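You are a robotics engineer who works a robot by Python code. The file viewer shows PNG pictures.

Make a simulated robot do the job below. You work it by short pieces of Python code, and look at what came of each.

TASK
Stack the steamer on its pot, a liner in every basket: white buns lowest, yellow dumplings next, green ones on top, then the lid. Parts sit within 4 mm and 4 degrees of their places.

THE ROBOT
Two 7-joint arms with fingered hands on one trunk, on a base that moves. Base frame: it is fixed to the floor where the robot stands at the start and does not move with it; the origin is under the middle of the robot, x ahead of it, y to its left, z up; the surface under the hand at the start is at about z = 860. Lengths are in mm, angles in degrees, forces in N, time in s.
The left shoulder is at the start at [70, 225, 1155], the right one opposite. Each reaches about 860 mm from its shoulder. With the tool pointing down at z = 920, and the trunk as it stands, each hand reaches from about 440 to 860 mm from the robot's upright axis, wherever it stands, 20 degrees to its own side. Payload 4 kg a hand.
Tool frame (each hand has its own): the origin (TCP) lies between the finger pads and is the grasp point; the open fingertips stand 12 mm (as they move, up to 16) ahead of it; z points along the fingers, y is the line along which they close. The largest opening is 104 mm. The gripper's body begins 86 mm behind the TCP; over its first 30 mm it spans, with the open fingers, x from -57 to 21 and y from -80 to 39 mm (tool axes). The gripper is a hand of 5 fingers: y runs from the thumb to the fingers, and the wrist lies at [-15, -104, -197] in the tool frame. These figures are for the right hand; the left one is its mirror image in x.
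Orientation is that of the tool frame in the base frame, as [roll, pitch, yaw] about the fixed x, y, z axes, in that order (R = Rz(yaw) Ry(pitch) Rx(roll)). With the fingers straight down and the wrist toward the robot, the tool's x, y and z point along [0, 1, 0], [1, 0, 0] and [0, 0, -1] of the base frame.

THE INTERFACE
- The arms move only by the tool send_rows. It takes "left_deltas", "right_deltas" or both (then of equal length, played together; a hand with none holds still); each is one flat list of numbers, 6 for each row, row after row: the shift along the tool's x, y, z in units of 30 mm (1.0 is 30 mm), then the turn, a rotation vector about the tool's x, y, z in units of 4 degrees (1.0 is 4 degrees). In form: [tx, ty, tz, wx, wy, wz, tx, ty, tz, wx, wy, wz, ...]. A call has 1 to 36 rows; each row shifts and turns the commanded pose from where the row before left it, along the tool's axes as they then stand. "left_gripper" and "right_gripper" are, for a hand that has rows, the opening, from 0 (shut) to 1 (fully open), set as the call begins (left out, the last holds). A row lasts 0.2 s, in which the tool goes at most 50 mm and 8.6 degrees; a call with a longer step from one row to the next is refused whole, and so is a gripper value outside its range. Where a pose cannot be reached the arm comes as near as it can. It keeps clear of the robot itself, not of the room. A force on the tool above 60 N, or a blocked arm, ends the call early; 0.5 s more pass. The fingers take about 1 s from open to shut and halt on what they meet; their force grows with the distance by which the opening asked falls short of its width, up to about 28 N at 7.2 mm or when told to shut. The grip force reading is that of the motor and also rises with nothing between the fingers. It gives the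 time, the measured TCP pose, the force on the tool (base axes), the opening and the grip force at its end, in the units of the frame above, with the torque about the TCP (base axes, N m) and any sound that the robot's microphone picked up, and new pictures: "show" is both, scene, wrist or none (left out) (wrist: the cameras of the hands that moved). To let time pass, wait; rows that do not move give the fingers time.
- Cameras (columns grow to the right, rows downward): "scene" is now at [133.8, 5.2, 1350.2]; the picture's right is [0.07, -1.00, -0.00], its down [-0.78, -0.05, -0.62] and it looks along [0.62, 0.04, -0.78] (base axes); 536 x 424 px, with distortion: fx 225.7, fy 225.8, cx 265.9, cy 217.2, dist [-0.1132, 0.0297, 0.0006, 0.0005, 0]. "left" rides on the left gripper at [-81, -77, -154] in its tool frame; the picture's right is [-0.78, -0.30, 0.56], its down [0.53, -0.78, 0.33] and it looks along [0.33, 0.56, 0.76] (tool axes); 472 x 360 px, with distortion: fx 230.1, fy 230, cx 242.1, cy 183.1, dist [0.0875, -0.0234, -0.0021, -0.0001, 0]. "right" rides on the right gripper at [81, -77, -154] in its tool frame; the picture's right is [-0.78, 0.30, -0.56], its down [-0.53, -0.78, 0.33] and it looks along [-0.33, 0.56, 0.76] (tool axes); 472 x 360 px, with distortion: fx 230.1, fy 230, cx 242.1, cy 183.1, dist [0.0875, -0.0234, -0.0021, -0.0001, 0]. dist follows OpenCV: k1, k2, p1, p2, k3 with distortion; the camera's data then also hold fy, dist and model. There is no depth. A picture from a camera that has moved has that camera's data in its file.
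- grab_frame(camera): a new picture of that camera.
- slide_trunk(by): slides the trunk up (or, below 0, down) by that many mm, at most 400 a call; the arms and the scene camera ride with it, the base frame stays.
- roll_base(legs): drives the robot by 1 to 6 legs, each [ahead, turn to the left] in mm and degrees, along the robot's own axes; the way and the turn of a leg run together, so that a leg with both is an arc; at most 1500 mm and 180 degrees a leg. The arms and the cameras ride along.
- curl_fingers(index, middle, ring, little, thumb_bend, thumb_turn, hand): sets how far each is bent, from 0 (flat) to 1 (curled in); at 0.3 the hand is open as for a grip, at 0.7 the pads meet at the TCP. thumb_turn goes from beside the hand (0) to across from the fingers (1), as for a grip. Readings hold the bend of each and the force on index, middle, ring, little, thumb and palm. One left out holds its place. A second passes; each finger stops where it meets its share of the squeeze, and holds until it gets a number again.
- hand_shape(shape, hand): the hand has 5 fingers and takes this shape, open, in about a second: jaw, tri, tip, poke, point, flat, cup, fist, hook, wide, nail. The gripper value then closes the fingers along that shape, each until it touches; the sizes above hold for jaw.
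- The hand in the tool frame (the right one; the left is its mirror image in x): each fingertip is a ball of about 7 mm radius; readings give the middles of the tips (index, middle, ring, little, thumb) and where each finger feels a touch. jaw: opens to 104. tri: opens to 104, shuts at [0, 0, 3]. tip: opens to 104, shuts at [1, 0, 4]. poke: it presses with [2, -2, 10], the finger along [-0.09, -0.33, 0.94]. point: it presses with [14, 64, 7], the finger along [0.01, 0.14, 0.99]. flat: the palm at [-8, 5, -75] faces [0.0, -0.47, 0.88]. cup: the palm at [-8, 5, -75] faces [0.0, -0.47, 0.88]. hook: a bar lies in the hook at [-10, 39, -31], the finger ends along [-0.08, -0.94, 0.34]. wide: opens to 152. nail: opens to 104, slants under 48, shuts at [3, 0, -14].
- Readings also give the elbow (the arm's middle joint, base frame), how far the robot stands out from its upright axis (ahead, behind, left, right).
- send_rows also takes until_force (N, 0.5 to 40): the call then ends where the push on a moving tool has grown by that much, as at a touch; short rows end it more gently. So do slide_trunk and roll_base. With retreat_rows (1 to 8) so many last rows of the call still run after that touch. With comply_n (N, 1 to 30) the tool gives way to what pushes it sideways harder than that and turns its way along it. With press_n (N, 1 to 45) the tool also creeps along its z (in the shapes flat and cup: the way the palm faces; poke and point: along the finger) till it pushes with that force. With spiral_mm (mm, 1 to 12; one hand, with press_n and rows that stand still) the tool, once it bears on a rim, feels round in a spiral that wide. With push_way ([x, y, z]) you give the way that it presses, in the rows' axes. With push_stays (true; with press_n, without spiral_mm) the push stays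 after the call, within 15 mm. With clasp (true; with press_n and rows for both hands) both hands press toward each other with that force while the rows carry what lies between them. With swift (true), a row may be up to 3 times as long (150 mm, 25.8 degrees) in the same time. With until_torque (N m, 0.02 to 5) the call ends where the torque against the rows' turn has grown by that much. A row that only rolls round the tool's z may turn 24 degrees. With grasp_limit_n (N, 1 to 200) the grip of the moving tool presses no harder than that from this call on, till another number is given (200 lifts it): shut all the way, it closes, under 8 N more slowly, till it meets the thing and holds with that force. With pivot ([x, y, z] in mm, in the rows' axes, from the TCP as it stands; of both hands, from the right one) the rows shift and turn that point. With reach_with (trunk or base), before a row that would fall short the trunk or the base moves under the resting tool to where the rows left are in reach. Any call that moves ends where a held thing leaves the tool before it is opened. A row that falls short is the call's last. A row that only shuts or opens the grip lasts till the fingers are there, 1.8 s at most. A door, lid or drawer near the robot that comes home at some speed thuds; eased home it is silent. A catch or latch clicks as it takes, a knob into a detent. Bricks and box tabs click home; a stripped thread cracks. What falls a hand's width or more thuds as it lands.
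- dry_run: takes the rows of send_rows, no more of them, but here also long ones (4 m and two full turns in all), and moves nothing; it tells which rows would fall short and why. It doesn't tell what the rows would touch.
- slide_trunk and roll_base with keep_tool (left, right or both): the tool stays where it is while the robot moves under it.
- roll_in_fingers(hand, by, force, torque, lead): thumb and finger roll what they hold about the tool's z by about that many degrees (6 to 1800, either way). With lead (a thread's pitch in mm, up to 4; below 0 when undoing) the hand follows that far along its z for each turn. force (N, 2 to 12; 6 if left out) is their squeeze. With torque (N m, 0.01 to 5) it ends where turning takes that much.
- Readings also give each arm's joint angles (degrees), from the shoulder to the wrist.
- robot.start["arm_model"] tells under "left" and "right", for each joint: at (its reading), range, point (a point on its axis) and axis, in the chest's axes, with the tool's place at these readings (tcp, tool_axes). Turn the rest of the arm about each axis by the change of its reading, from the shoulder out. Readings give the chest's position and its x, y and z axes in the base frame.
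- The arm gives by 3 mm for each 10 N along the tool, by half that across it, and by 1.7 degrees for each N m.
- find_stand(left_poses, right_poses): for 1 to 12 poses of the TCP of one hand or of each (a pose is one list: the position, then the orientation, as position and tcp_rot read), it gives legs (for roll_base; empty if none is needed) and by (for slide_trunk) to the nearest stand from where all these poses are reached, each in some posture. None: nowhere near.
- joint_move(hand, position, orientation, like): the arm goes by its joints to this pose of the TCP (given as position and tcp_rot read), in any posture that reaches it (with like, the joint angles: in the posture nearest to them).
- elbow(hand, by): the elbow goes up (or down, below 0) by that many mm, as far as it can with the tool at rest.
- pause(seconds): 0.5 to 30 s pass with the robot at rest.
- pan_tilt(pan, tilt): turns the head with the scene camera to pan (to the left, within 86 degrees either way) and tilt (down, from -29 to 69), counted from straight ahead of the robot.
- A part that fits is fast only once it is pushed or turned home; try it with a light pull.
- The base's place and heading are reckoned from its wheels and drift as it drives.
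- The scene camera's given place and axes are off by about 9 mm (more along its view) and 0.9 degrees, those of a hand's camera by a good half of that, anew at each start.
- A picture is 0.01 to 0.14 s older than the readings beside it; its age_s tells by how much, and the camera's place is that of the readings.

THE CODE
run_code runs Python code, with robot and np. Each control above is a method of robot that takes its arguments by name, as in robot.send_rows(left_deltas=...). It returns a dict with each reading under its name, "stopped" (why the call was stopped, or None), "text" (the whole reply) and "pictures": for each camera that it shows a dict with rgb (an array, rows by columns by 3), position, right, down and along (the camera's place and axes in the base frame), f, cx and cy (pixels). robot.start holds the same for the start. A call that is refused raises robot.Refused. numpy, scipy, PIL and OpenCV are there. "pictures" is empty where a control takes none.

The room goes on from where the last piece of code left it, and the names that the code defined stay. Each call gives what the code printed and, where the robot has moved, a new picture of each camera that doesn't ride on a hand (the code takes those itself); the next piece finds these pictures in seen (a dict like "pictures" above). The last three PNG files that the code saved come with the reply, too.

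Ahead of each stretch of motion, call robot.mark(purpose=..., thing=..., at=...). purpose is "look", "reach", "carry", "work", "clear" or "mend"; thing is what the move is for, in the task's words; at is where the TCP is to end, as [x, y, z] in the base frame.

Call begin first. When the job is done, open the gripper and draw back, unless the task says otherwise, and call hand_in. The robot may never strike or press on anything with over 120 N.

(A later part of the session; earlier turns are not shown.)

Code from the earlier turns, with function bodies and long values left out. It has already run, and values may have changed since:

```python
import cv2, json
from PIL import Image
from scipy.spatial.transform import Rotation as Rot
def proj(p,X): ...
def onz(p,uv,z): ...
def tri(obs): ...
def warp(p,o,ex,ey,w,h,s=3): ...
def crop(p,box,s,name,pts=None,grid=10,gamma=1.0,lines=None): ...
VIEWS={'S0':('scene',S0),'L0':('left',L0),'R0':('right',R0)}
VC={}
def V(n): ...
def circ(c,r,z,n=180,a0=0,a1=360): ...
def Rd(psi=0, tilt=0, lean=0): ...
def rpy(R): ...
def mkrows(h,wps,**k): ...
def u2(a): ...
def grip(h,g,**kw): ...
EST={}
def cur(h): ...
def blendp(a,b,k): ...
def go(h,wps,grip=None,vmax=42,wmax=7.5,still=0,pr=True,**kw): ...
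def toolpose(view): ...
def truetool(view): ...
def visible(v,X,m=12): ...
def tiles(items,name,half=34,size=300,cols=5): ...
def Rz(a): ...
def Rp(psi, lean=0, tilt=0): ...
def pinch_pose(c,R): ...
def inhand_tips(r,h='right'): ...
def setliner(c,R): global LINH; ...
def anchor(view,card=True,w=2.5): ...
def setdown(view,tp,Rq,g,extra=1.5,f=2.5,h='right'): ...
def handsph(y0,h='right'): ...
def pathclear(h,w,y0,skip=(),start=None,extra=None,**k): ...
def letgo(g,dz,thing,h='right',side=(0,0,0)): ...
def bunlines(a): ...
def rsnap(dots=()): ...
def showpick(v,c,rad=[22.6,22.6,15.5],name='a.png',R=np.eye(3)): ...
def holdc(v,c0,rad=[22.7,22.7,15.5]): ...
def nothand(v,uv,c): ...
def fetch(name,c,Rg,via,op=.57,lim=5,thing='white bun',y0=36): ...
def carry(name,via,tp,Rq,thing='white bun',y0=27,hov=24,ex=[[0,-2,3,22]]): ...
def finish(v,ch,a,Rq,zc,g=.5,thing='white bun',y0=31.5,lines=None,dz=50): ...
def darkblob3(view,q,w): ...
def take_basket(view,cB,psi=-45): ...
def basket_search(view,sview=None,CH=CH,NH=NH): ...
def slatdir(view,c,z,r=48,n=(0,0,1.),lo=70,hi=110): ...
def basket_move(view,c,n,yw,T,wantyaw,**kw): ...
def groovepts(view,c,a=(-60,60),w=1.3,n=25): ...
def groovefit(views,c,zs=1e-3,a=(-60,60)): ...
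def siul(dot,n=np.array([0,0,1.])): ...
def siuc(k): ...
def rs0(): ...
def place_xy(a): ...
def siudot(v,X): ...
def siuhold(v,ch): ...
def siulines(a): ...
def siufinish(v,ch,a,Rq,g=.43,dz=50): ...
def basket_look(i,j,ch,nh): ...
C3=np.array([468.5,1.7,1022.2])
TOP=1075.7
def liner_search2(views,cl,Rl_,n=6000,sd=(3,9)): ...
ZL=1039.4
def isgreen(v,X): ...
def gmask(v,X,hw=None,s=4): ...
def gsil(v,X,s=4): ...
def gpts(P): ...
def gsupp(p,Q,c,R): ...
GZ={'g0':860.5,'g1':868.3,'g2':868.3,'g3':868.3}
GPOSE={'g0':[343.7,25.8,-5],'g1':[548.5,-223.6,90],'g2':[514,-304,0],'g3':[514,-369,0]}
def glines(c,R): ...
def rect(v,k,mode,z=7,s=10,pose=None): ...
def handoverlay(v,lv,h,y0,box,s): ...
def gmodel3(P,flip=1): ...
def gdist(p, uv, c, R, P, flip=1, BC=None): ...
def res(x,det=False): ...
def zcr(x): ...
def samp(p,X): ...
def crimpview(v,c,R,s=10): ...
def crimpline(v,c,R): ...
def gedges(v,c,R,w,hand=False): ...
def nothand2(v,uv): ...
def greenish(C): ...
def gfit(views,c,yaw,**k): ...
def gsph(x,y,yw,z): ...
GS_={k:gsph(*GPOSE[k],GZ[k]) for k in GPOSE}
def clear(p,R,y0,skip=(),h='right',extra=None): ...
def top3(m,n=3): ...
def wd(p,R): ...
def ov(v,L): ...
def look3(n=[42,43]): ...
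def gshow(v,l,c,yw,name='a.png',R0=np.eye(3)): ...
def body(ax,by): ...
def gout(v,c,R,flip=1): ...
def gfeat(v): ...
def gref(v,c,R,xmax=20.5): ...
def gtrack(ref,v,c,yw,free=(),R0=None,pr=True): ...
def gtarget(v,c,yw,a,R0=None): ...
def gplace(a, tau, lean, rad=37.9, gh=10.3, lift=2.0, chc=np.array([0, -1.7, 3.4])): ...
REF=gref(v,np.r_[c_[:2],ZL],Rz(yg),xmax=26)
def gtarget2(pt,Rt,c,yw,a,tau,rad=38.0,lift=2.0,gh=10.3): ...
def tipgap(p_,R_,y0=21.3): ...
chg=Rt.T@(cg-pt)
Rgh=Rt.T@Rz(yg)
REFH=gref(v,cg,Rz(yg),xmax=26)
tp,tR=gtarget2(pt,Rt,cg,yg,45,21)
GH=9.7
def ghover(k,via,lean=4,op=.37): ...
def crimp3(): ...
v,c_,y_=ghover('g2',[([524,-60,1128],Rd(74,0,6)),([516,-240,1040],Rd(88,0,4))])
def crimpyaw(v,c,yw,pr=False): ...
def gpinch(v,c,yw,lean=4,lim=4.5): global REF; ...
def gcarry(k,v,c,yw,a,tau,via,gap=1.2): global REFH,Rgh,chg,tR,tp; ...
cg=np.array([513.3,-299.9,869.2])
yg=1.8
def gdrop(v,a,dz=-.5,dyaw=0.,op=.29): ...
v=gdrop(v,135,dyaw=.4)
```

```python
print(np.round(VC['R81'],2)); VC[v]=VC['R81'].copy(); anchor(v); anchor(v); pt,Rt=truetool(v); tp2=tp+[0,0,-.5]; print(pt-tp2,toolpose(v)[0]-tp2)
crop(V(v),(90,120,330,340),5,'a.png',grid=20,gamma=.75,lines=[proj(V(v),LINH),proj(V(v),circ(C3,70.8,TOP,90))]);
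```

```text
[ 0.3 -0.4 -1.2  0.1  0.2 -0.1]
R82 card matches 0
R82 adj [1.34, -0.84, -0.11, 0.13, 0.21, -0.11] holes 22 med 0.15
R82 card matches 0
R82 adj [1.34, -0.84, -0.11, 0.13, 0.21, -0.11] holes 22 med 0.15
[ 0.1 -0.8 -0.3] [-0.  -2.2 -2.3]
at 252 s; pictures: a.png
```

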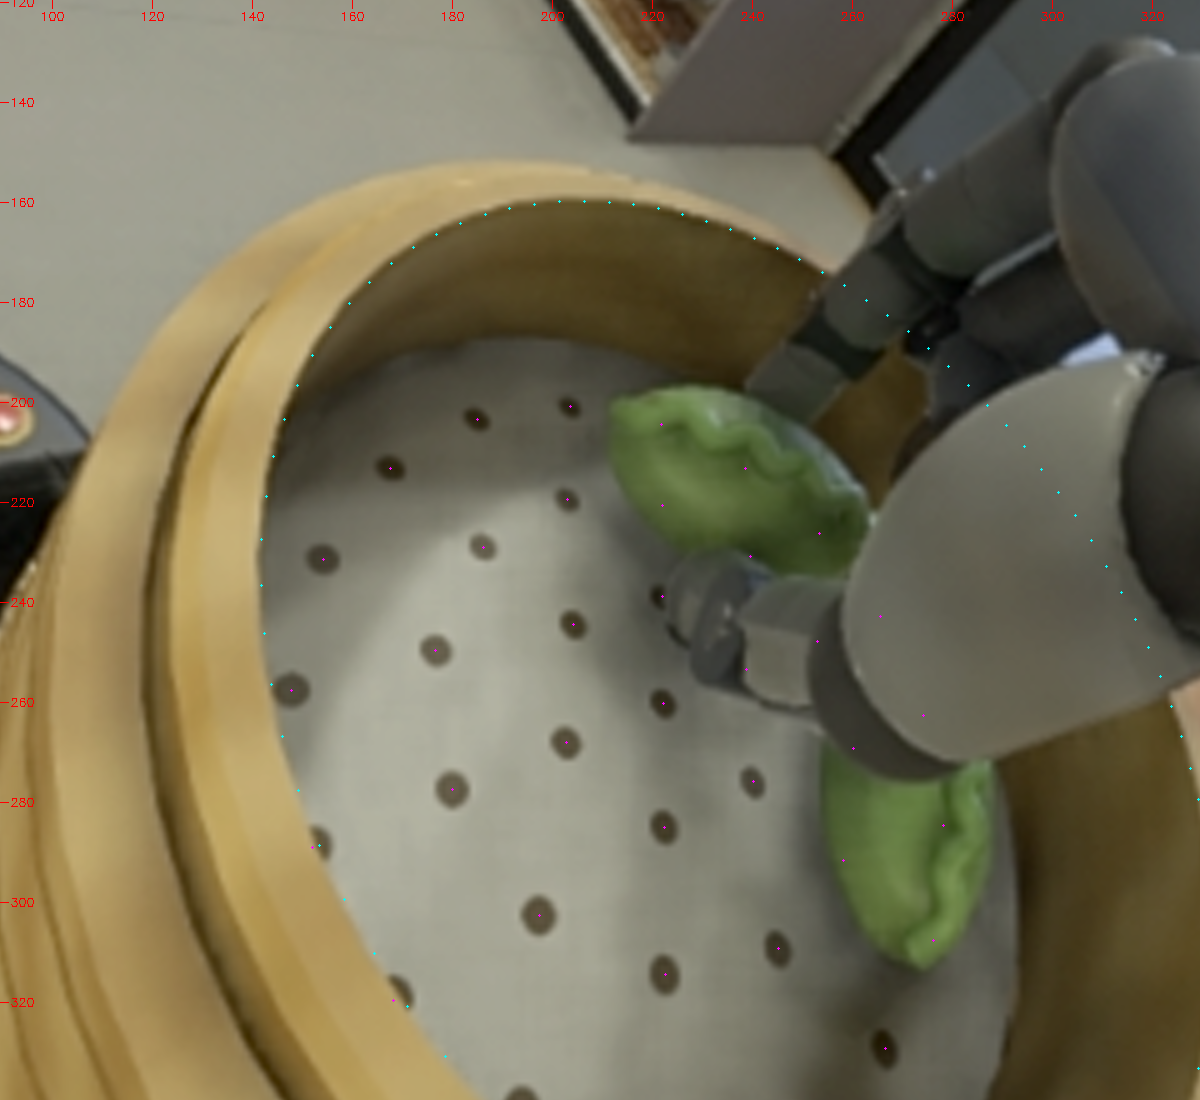

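```python
_anchor=anchor if '_anchor' not in globals() else _anchor
import io,contextlib
def anchor(view,card=True,w=2.5):
    with contextlib.redirect_stdout(io.StringIO()): _anchor(view,card,4.0)
    _anchor(view,False,w)
def grelease(a,op=.29):
    robot.mark(purpose='clear',thing='green dumpling',at=(tp+[0,0,50]).tolist())
    r=grip('right',op)
    v,l,s=look3(); c0=place_xy(a)+[0,0,ZL]; yw=(a+90.5)%180
    c_,y_=gfit([v],c0,yw); print(crimpyaw(v,c_,y_))
    for q in (l,s):
        try: gfit([q],c0,yw)
        except Exception as e: print(q,'no fit')
    gshow(v,l,c_,y_); print('want',c0,yw); return v,c_,y_
v,c_,y_=grelease(135)
```

```text
t 252.2 stopped: None
  right [447.3, 24.9, 1059.0] [160.0, -4.1, -134.4] F [-0.9, 0.0, -0.2] T [0.01, 0.0, 0.04] w 28.6 gf 0.0 ff [0.0, 0.0, 0.0, 0.0, 0.1, 0.1] elb [383.5, -310.2, 1230.8]
   tips [[-0.2, 20.8, 3.8], [-8.0, -2.8, -56.3], [-25.6, -4.4, -63.2], [-37.2, -5.7, -69.0], [1.1, -21.4, 2.9]]
R83 adj [1.04, -0.77, -0.23, 0.19, 0.31, -0.14] holes 19 med 0.15
L51 adj [0.32, 0.21, 0.0, -0.02, 0.14, 0.02] holes 0 med 0.03
S52 adj [0.01, 0.29, -0.24, 0.01, 0.02, -0.0] holes 3 med 0.05
['R83'] c [ 438.9   28.9 1039.4] yaw 44.1 n [20] med 0.11 crimp []
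(48.3, 0.77, 21.8)
['L51'] c [ 441.1   28.5 1039.4] yaw 45.4 n [1] med 0.0 crimp []
['S52'] c [ 442.    28.7 1039.4] yaw 45.2 n [21] med 0.1 crimp []
want [ 440.4   28.8 1039.4] 45.5
at 252 s; pictures: scene, a.png
```

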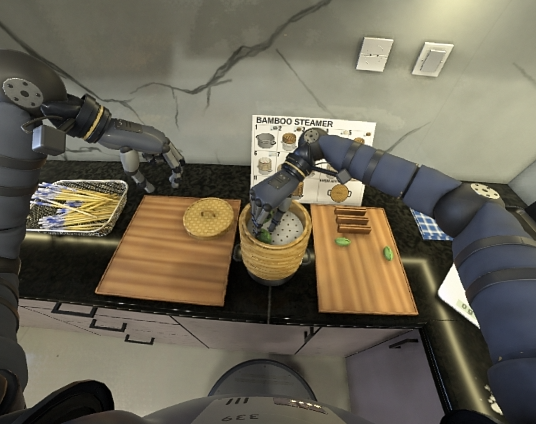

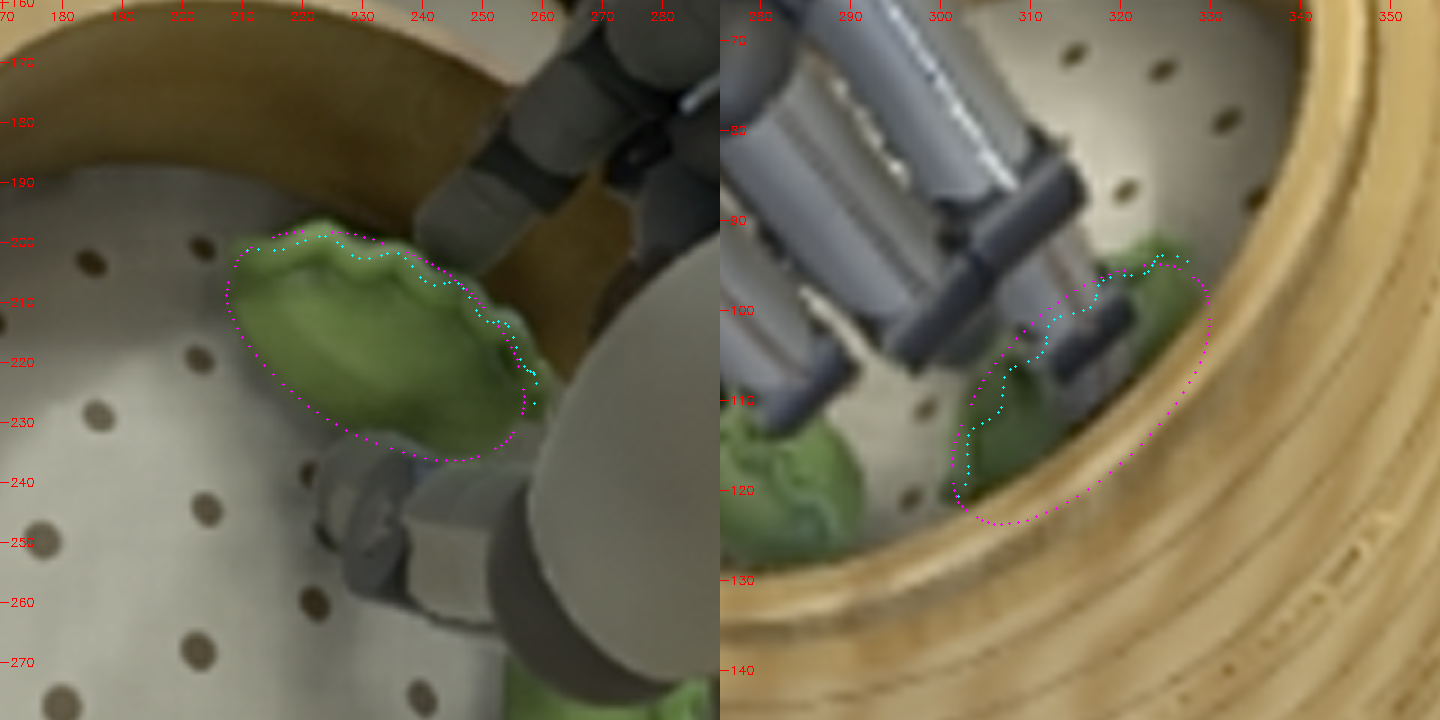

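```python
def gleave(v,a,end,Rend):
    pt,Rt=truetool(v); EST['right']=blendp(EST['right'],(pt,Rt),.7); p0,R0_=cur('right')
    GS_['p%d'%a]=gsph(*place_xy(a)[:2],a+90.5,ZL)
    w=[(p0+[0,0,22]-1*u2(a),R0_,14),(p0+[0,0,50]-2*u2(a),blendp((p0,R0_),(p0,Rend),.45)[1]),(end,Rend)]
    pathclear('right',w,21)
    d=robot.dry_run(right_deltas=mkrows('right',w))['text']; assert 'every row is in reach' in d,d
    robot.mark(purpose='clear',thing='green dumpling',at=list(map(float,end)))
    r=go('right',w); v,l,s=look3(); T=[]
    for b in (45,135,225,315):
        if 'p%d'%b in GS_:
            c0=place_xy(b)+[0,0,ZL]; yw=(b+90.5)%180; print('place',b,'want',c0[:2],yw,'cam',V(v)['position']-c0)
            for q in (v,s,l):
                try:
                    c_,y_=gfit([q],c0,yw)
                    if q==v: print('   crimp',crimpyaw(v,c_,y_)); T.append(crimpview(v,c_,Rz(yw)))
                except Exception as e: print(q,'no fit')
    while len(T)%2: T.append(T[0]*0)
    Image.fromarray(np.vstack([np.hstack(T[i:i+2]) for i in range(0,len(T),2)])).save('b.png')
    crop(V(v),(40,120,340,360),4,'a.png',grid=0,gamma=.8,lines=[np.concatenate([proj(V(v),gout(v,place_xy(b)+[0,0,ZL],Rz(b+90.5))[0]) for b in (45,135,225,315)])])
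    EST['right']=blendp(EST['right'],truetool(v),.6); return v
v=gleave(v,135,np.array([462,28,1130.]),Rd(116,0,6))
```

```text
7 rows; nearest [('p135', (-2.8, 0)), ('stack', (7.1, 0)), ('p45', (15.7, 0)), ('handle', (136.8, 0))]
t 254.0 stopped: None
  right [463.1, 29.2, 1129.4] [-179.6, -6.2, -153.7] F [0.1, -0.1, -0.4] T [-0.03, 0.02, 0.01] w 30.6 gf 0.0 ff [0.0, 0.1, 0.1, 0.0, 0.0, 0.0] elb [382.3, -316.2, 1321.8]
R84 adj [-0.34, -0.32, -0.7, 0.07, -0.05, 0.01] holes 25 med 0.07
L52 adj [0.52, -0.01, -0.3, -0.05, 0.13, 0.02] holes 5 med 0.05
S53 adj [-0.05, 0.25, -0.35, -0.01, 0.04, -0.06] holes 6 med 0.07
place 45 want [495.1  29.3] 135.5 cam [-53.4 -98.1 253.1]
['R84'] c [ 495.3   29.6 1039.4] yaw 133.9 n [33] med 0.09 crimp []
numpy/lib/_function_base_impl.py:571: RuntimeWarning: Mean of empty slice.
  avg = a.mean(axis, **keepdims_kw)
numpy/_core/_methods.py:136: RuntimeWarning: invalid value encountered in divide
  ret = um.true_divide(
numpy/lib/_function_base_impl.py:3057: RuntimeWarning: Degrees of freedom <= 0 for slice
  c = cov(x, y, rowvar, dtype=dtype)
numpy/lib/_function_base_impl.py:2914: RuntimeWarning: divide by zero encountered in divide
  c *= np.true_divide(1, fact)
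numpy/lib/_function_base_impl.py:2914: RuntimeWarning: invalid value encountered in multiply
  c *= np.true_divide(1, fact)
   crimp (133.9, nan, 20.0)
['S53'] c [ 495.4   29.5 1039.4] yaw 132.8 n [45] med 0.11 crimp []
['L52'] c [ 495.9   27.5 1039.4] yaw 136.2 n [43] med 0.16 crimp []
place 135 want [440.4  28.8] 45.5 cam [  1.3 -97.7 253.1]
['R84'] c [ 439.5   27.7 1039.4] yaw 44.2 n [42] med 0.14 crimp []
   crimp (46.2, 0.89, 20.0)
['S53'] c [ 440.9   27.3 1039.4] yaw 40.4 n [26] med 0.07 crimp []
['L52'] c [ 441.    28.3 1039.4] yaw 45.5 n [2] med 0.0 crimp []
at 254 s; pictures: scene, b.png, a.png
```

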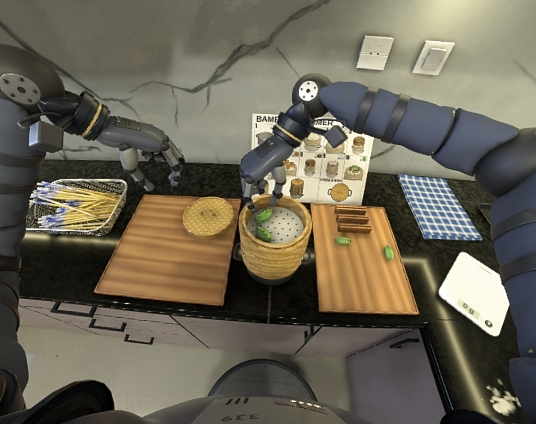

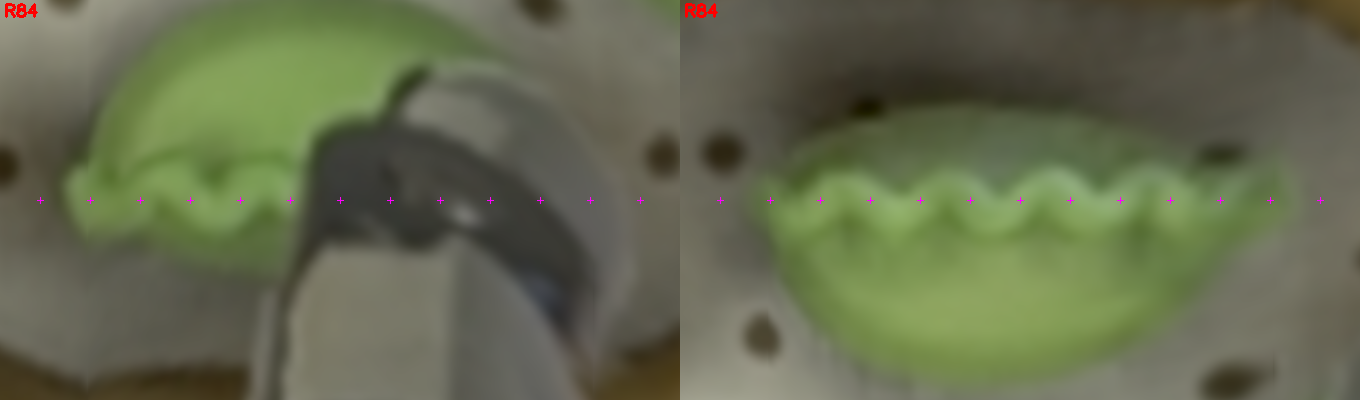

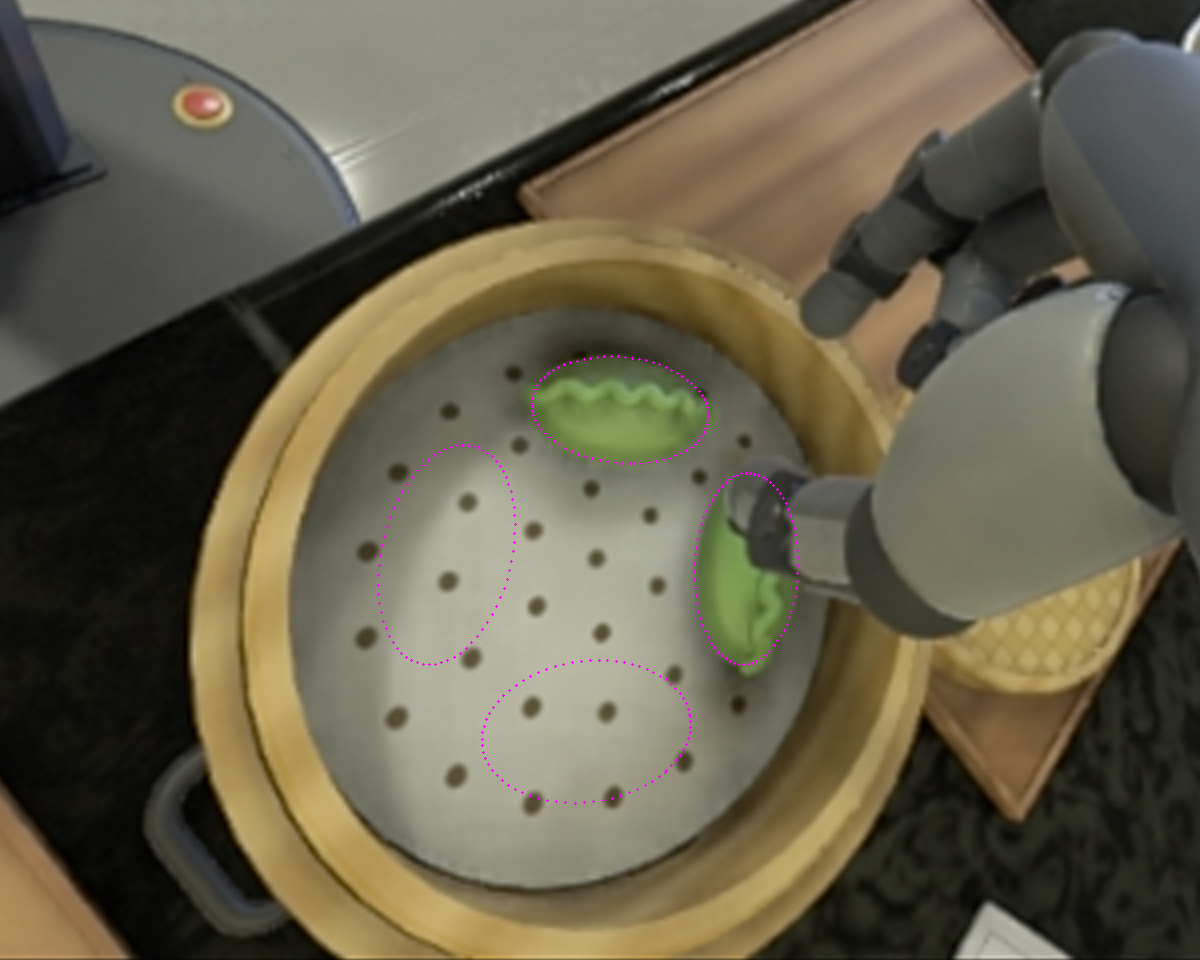

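```python
GS_['p135']=gsph(439.6,27.8,45.3,ZL); GPOSE['g3']=np.array([514.0,-369.6,0.3]); GZ['g3']=868.8
v,c_,y_=ghover('g3',[([478,-70,1128],Rd(108,0,5)),([508,-300,1030],Rd(93,0,4))],op=.36)
print(crimpyaw(v,c_,y_))
```

```text
15 rows; nearest [('stack', (21.8, 4)), ('p135', (54.7, 1)), ('rack', (56.4, 14)), ('p45', (62.0, 0))]
at grasp [('rack', 40.8), ('g1', 81.6), ('card', 161.6)]
t 257.4 stopped: None
  right [514.3, -366.9, 902.4] [180.0, -4.1, -179.5] F [-0.3, 0.3, -0.4] T [-0.04, 0.0, 0.02] w 37.5 gf 0.1 ff [0.0, 0.0, 0.1, 0.0, 0.0, 0.0] elb [260.2, -488.8, 1224.3]
R85 card matches 11
R85 adj [0.05, -0.14, -0.36, 0.11, 0.13, -0.05] 11
['R85'] c [ 515.  -369.1  868.8] yaw 1.6 n [38] med 0.09 crimp []
[ 515.  -365.9  902.1] [ 180.    -4.  -179.6] [-0.2 -3.2  2.6]
(-0.5, 0.85, 19.5)
at 257 s; pictures: scene, a.png
```

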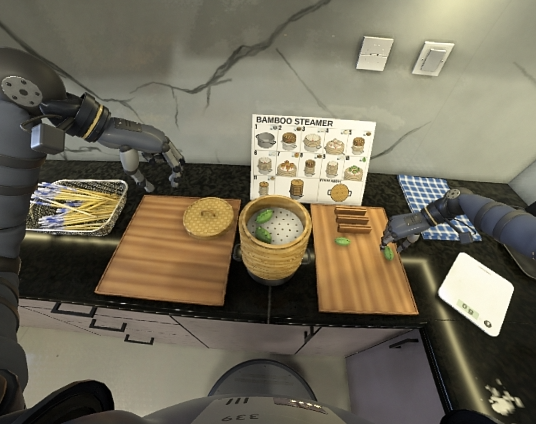

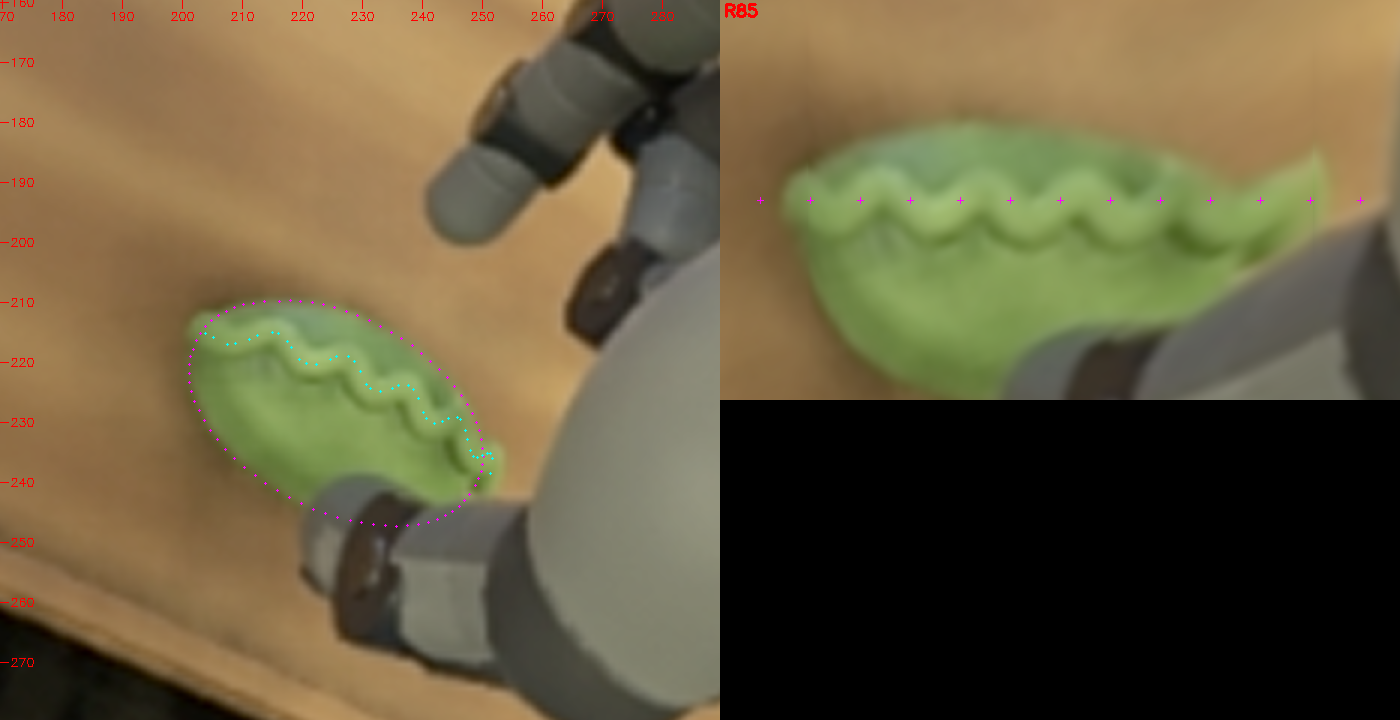

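```python
TIPC=np.array([0,0.,3.4])
v,cg,yg=gpinch(v,c_,0.6)
```

```text
[  0.4  -2.7 -20.3]
t 258.5 stopped: None
  right [516.8, -370.1, 882.1] [180.0, -4.1, -179.5] F [0.2, -0.4, -0.5] T [0.0, 0.01, 0.03] w 37.5 gf 0.1 ff [0.0, 0.1, 0.1, 0.1, 0.0, 0.0] elb [266.2, -481.5, 1216.4]
t 260.0 stopped: None
  right [516.8, -370.2, 882.5] [180.0, -4.1, -179.5] F [-0.3, 0.0, -0.6] T [0.01, 0.0, -0.01] w 24.3 gf 4.3 ff [3.8, 0.1, 0.0, 0.0, 4.0, 0.0] elb [266.2, -481.5, 1216.4]
   right_touch [[1.2, 15.0, 4.5], None, None, None, [1.2, -13.5, 4.5]]
   tips [[0.0, 19.6, 4.2], [-9.6, -4.5, -52.9], [-25.4, -7.5, -61.0], [-35.7, -7.5, -65.9], [-0.1, -18.5, 2.8]]
R86 card matches 8
R86 adj [0.31, 0.23, -0.36, -0.0, 0.17, 0.01] 8
R86 track [ 514.1 -367.3  868.8] yaw 0.6 roll,pitch [0. 0.] rms 0.39
R86 track [ 513.9 -367.1  868.8] yaw 1.7 roll,pitch [1.4 1.7] rms 0.38
['R86'] c [ 514.2 -367.   868.8] yaw 1.9 n [37] med 0.11 crimp []
(-1.2, 0.75, 19.7)
[ 515.4 -367.9  881.3] [-180.    -3.9 -179.7] [1.  0.6 2.8]
at 260 s; pictures: scene, a.png
```

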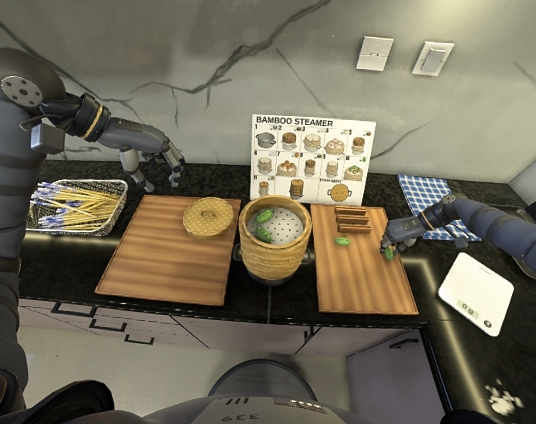

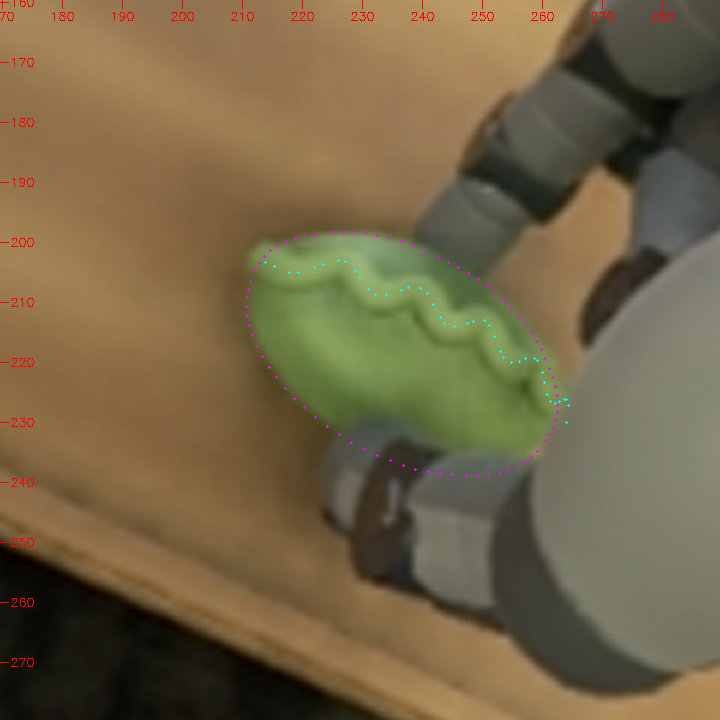

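```python
pt,Rt=truetool(v); yg=0.6
for tau in (15,17,19):
    t_,R_=gtarget2(pt,Rt,cg,yg,315,tau,gh=9.2); print(tau,top3(clear(t_,R_,21,('g3',))),tipgap(t_,R_,20.8))
v=gcarry('g3',v,cg,yg,315,17,[([508,-250,1050],.35),([497,-125,1135],.8)],gap=.8)
```

```text
15 [('stack', 1.1), ('p45', 11.8), ('p135', 16.6)] 1.2
17 [('stack', 2.7), ('p45', 10.9), ('p135', 15.1)] 0.8
19 [('stack', 4.3), ('p45', 10.1), ('p135', 13.6)] 0.5
[ 493.4  -21.5 1057.1] [-162.9   -3.7 -136. ] [('stack', 2.4), ('p45', 10.9), ('p135', 14.8)] drop 2.0
19 rows; nearest [('stack', (7.9, 18)), ('p45', (9.9, 18)), ('p135', (19.4, 18)), ('rack', (41.3, 0))]
t 264.5 stopped: None
  right [491.0, -21.5, 1064.9] [-162.9, -3.7, -135.6] F [-0.9, -0.5, 0.0] T [0.03, 0.01, 0.02] w 22.6 gf 4.6 ff [3.8, 0.1, 0.0, 0.1, 4.0, 0.1] elb [392.3, -300.8, 1319.3]
   right_touch [[0.7, 14.9, 4.7], None, None, None, [0.9, -13.1, 5.2]]
[[0.0, 19.6, 4.2], [-8.9, -3.0, -55.5], [-23.7, -5.8, -63.4], [-35.7, -5.6, -68.0], [-0.5, -17.5, 3.0]]
R87 adj [-0.2, 0.4, -0.84, -0.02, -0.02, -0.01] holes 11 med 0.08
L53 adj [0.59, 0.18, -0.26, -0.03, 0.13, 0.01] holes 2 med 0.04
S54 adj [0.01, 0.43, -0.27, 0.02, 0.02, -0.01] holes 5 med 0.08
[ 489.9  -22.4 1065.2] [-162.8   -3.6 -135.6]
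at pick [ 514.1 -367.3  868.8] 0.6
Rtmp track [ 514.  -367.5  868.8] yaw 1.3 roll,pitch [0. 0.] rms 0.46
Rtmp track [ 515.1 -365.6  865.2] yaw 1.9 roll,pitch [1.1 1.6] rms 0.45
at 264 s; pictures: scene, a.png
```

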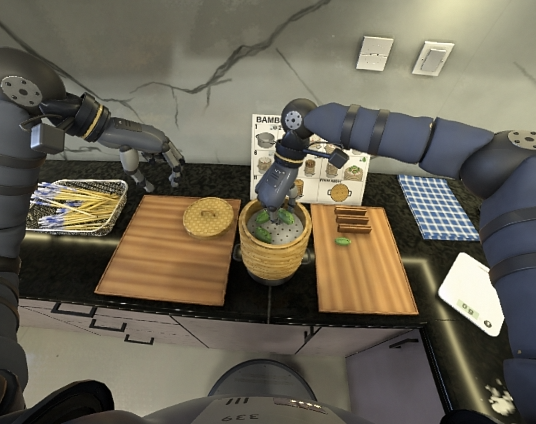

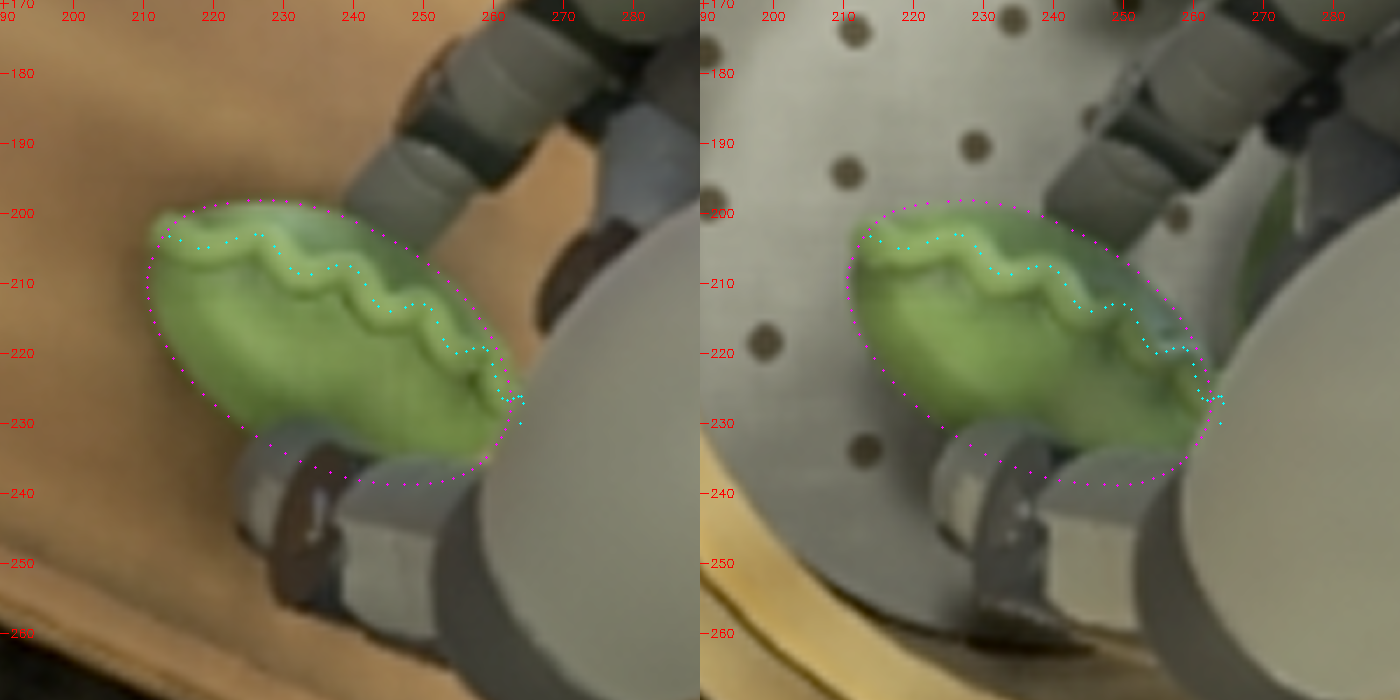

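```python
va,ca,ya=REFH; pa,Ra_=truetool(va)
tp,tR=gtarget2(pa,Ra_,ca,ya+.3,315,20,gh=(pa+Ra_@[0,0,3.4]-ca)[2]); up=1.2-tipgap(tp,tR,20.8); tp=tp+[0,0,up]; print(top3(clear(tp,tR,21)),'drop',2+up)
v=gdrop(v,315,dz=0)
```

```text
[('stack', 5.4), ('p45', 10.6), ('p135', 13.3)] drop 2.9
[ 2.6  1.2 -6.7]
t 265.7 stopped: None
  right [494.5, -20.3, 1058.7] [-160.3, -3.5, -136.4] F [-0.2, -0.1, -0.5] T [-0.02, -0.02, -0.03] w 22.6 gf 4.5 ff [3.7, 0.1, 0.1, 0.0, 3.7, 0.1] elb [389.4, -298.1, 1317.2]
   right_touch [[1.1, 15.8, 5.8], None, None, None, [1.0, -12.2, 5.0]]
R88 adj [-0.24, 0.43, -0.23, -0.0, 0.1, -0.15] holes 15 med 0.09
off target [-0.3 -0.1  0.4] [ 0.2 -0.   0.1] [('stack', 5.2)] 1.6
t 267.0 stopped: None
  right [494.4, -20.3, 1058.8] [-160.3, -3.5, -136.4] F [-0.9, 0.3, 0.4] T [0.01, -0.03, 0.04] w 29.8 gf 0.0 ff [0.1, 0.0, 0.0, 0.0, 0.1, 0.1] elb [389.4, -298.1, 1317.2]
   tips [[0.2, 22.9, 3.9], [-8.9, -4.6, -52.4], [-24.8, -6.0, -60.6], [-37.0, -7.1, -66.0], [-0.2, -22.9, 2.8]]
R89 adj [-0.23, 0.54, -0.35, 0.01, 0.12, -0.12] holes 15 med 0.08
L54 adj [0.6, 0.25, -0.19, -0.03, 0.13, 0.01] holes 2 med 0.04
S55 adj [-0.08, 0.3, -0.24, 0.01, 0.03, -0.03] holes 3 med 0.07
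['R89'] c [ 495.5  -24.8 1039.4] yaw 44.2 n [32] med 0.14 crimp []
(45.1, 0.81, 20.7)
['L54'] c [ 495.6  -25.4 1039.4] yaw 45.5 n [] med 0.0 crimp []
['S55'] c [ 496.   -25.5 1039.4] yaw 46.3 n [43] med 0.1 crimp []
want [ 495.6  -25.4 1039.4] 45.5
at 267 s; pictures: scene, a.png
```

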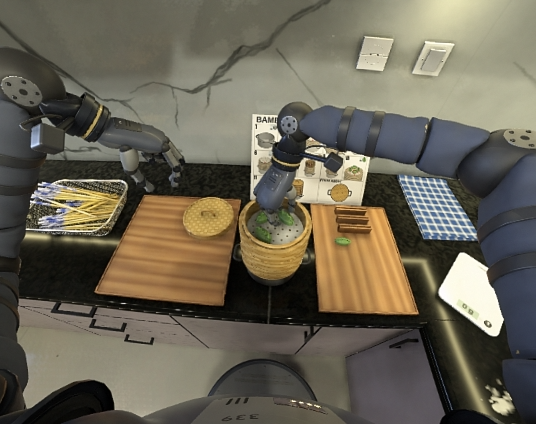

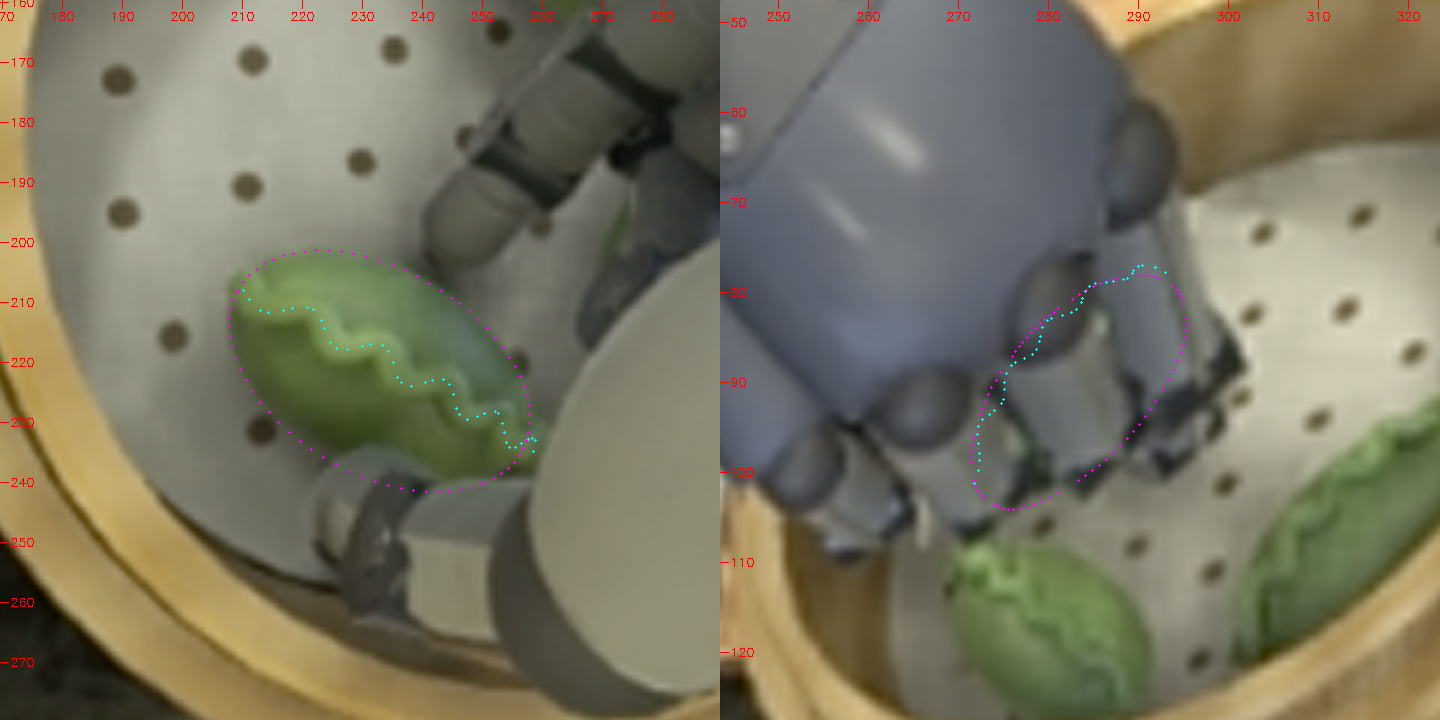

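```python
v=gleave(v,315,np.array([500,-22,1128.]),Rd(108,0,5))
L=[np.array([[x_,y_,z_] for y_ in np.linspace(-325,-216,30)]) for x_,z_ in ((595,894),(595,868.3),(610,894))]
A=crop(V('R55'),(60,260,220,350),6,None,grid=10,lines=[proj(V('R55'),q) for q in L]); B=crop(V('R51'),(280,60,380,150),6,None,grid=10,lines=[proj(V('R51'),q) for q in L])
Image.fromarray(np.hstack([A,B])).save('c.png')
```

```text
8 rows; nearest [('p315', (0.5, 0)), ('stack', (5.5, 0)), ('p45', (12.6, 0)), ('p135', (14.5, 0))]
t 269.1 stopped: None
  right [500.8, -21.9, 1129.5] [180.0, -5.1, -162.2] F [-0.5, 0.6, -0.2] T [0.01, -0.01, 0.01] w 29.8 gf 0.1 ff [0.0, 0.0, 0.0, 0.0, 0.1, 0.0] elb [370.0, -357.3, 1315.1]
R90 adj [-0.79, 0.23, -1.26, 0.03, 0.02, -0.08] holes 17 med 0.06
L55 adj [0.5, 0.1, -0.28, -0.02, 0.14, 0.02] holes 2 med 0.05
S56 adj [-0.1, 0.16, -0.16, 0.02, 0.04, -0.02] holes 2 med 0.06
place 45 want [495.1  29.3] 135.5 cam [ -32.6 -147.7  250.9]
['R90'] c [ 495.5   29.8 1039.4] yaw 135.2 n [45] med 0.15 crimp []
   crimp (132.7, 0.69, 20.7)
['S56'] c [ 495.9   28.9 1039.4] yaw 135.1 n [46] med 0.11 crimp []
['L55'] c [ 495.6   28.4 1039.4] yaw 132.6 n [43] med 0.15 crimp []
place 135 want [440.4  28.8] 45.5 cam [  22.1 -147.2  250.9]
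['R90'] c [ 440.    28.7 1039.4] yaw 47.3 n [45] med 0.14 crimp []
   crimp (47.0, 0.8, 19.6)
['S56'] c [ 441.2   27.6 1039.4] yaw 42.3 n [28] med 0.09 crimp []
['L55'] c [ 440.9   28.2 1039.4] yaw 45.4 n [2] med 0.0 crimp []
place 315 want [495.6 -25.4] 45.5 cam [-33.1 -93.  250.9]
['R90'] c [ 495.5  -24.6 1039.4] yaw 44.2 n [42] med 0.05 crimp []
   crimp (44.3, 0.79, 19.9)
['S56'] c [ 495.6  -25.7 1039.4] yaw 48.0 n [43] med 0.08 crimp []
['L55'] c [ 496.   -26.1 1039.4] yaw 43.0 n [30] med 0.08 crimp []
at 269 s; pictures: scene, b.png, a.png, c.png
```

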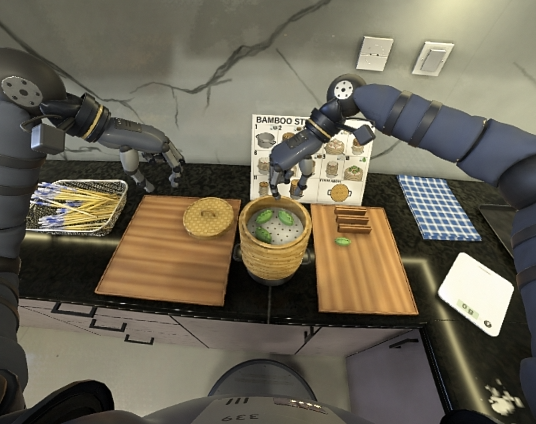

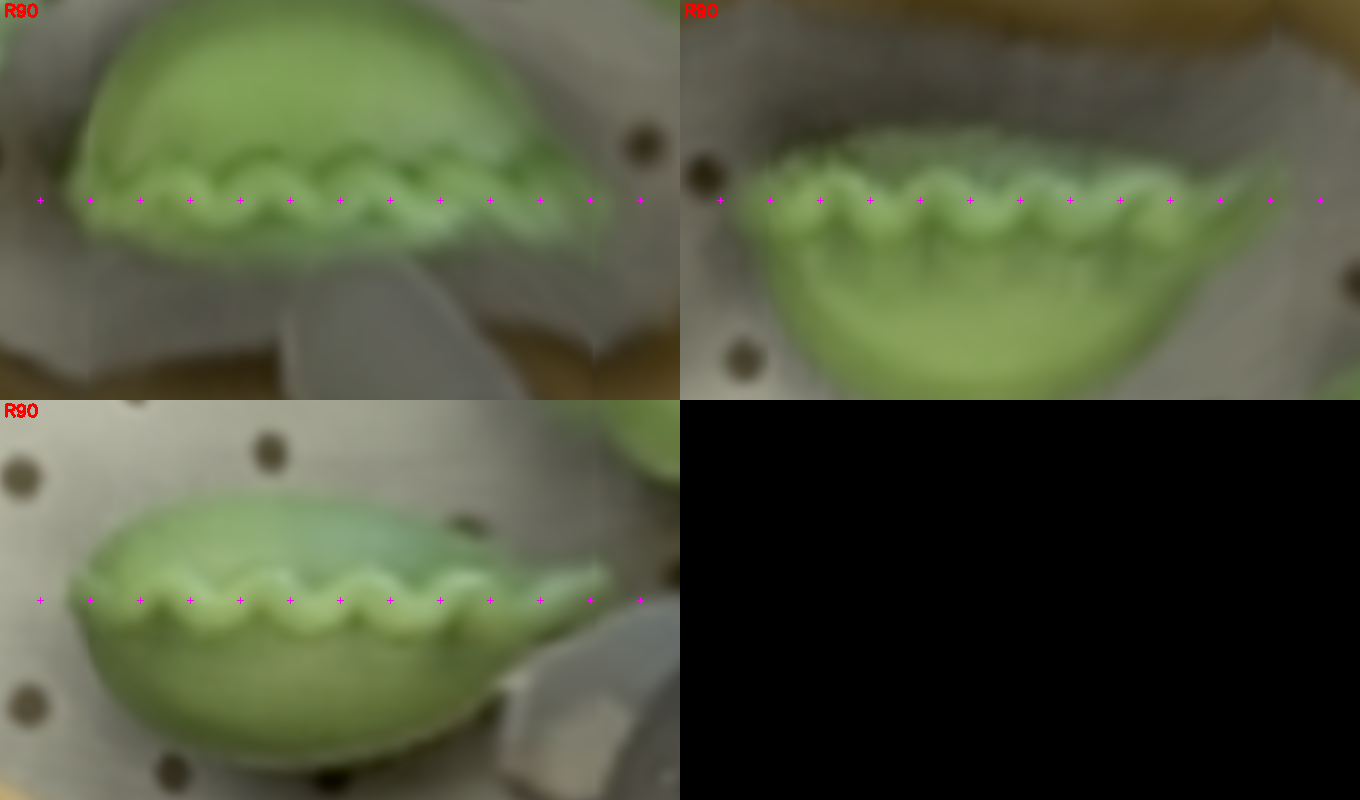

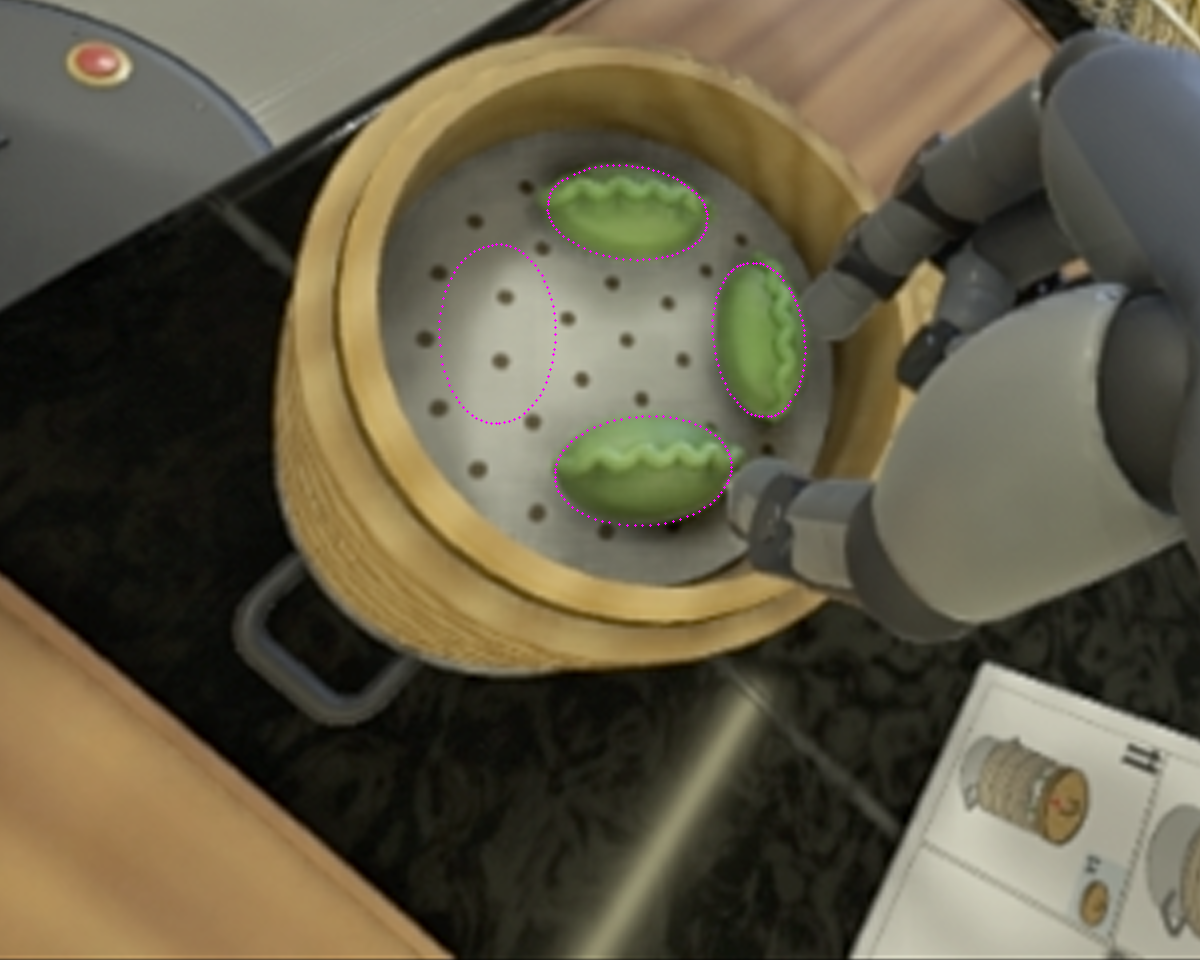

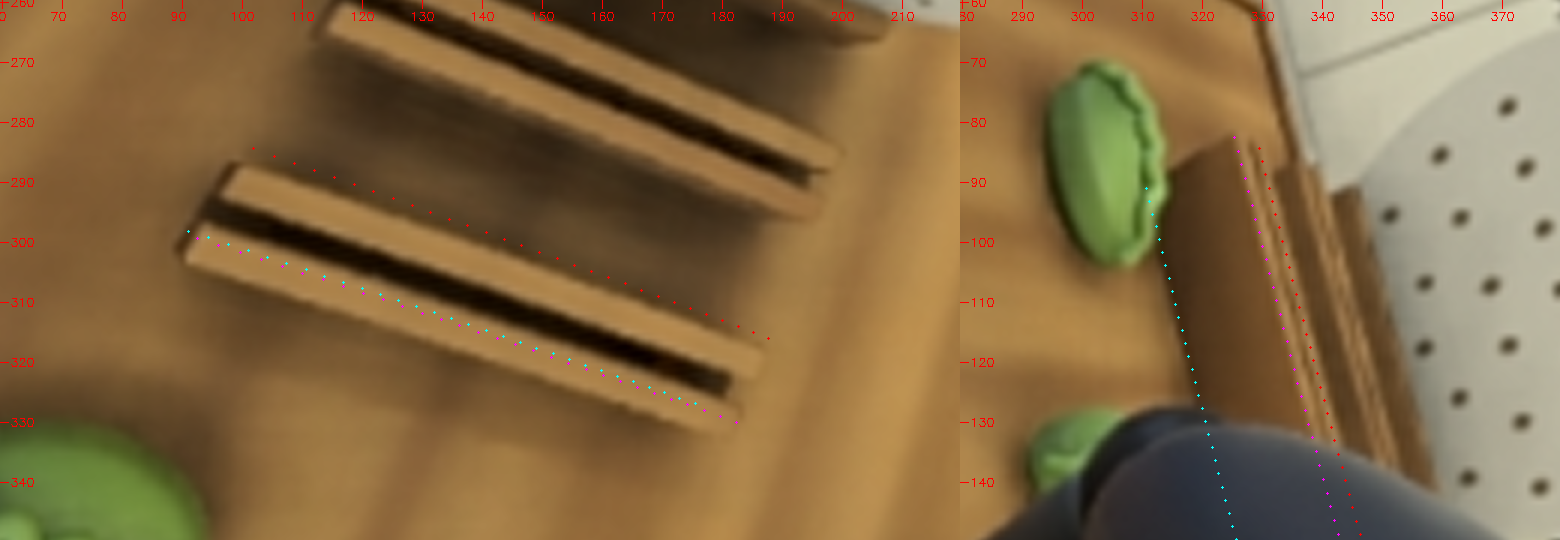

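```python
GS_['p315']=gsph(495.6,-25,44.8,ZL)
T=[]
for rv,lv in (('R77','L48'),('R75','L47')):
    pt,Rt=truetool(rv); print(Rt.T@(V(lv)['position']-pt),VIEWS[rv][1]['st']['right_fingertips'][0]); s_=9
    im=warp(V(lv),pt+Rt@[1,-15,-60],Rt[:,1],Rt[:,2],75,80,s_); im=(255*(im/255.)**.7).astype(np.uint8).copy()
    for y_ in range(-10,60,10):
        for z_ in range(-50,20,10): cv2.drawMarker(im,((y_+15)*s_,(z_+60)*s_),(255,0,255),cv2.MARKER_CROSS,7,1)
    for x_,y_,z_,r_ in handsph(VIEWS[rv][1]['st']['right_fingertips'][0][1])[[0,3,7]]: cv2.circle(im,(int((y_+15)*s_),int((z_+60)*s_)),int(r_*s_),(0,255,255),1)
    T.append(im)
Image.fromarray(np.hstack(T)).save('a.png')
for v_,uv in (('R55',[(90.5,303),(179,332)]),):
    print(onz(V(v_),np.array(uv,float),895.5))
print(tri([(V('R55'),np.array([90.5,303.])),(V('R51'),np.array([324.5,83.]))]))
```

```text
[ 289.4  156.7 -221.8] [0.0, 23.1, 4.0]
[ 288.1  158.7 -214.9] [0.5, 19.3, 5.4]
[[ 591.5 -216.3  895.5]
 [ 592.1 -321.4  895.5]]
(array([ 591.7, -217. ,  893.7]), [array([ 0.6, -0. ]), array([-0.1, -0.3])])
at 269 s; pictures: a.png
```

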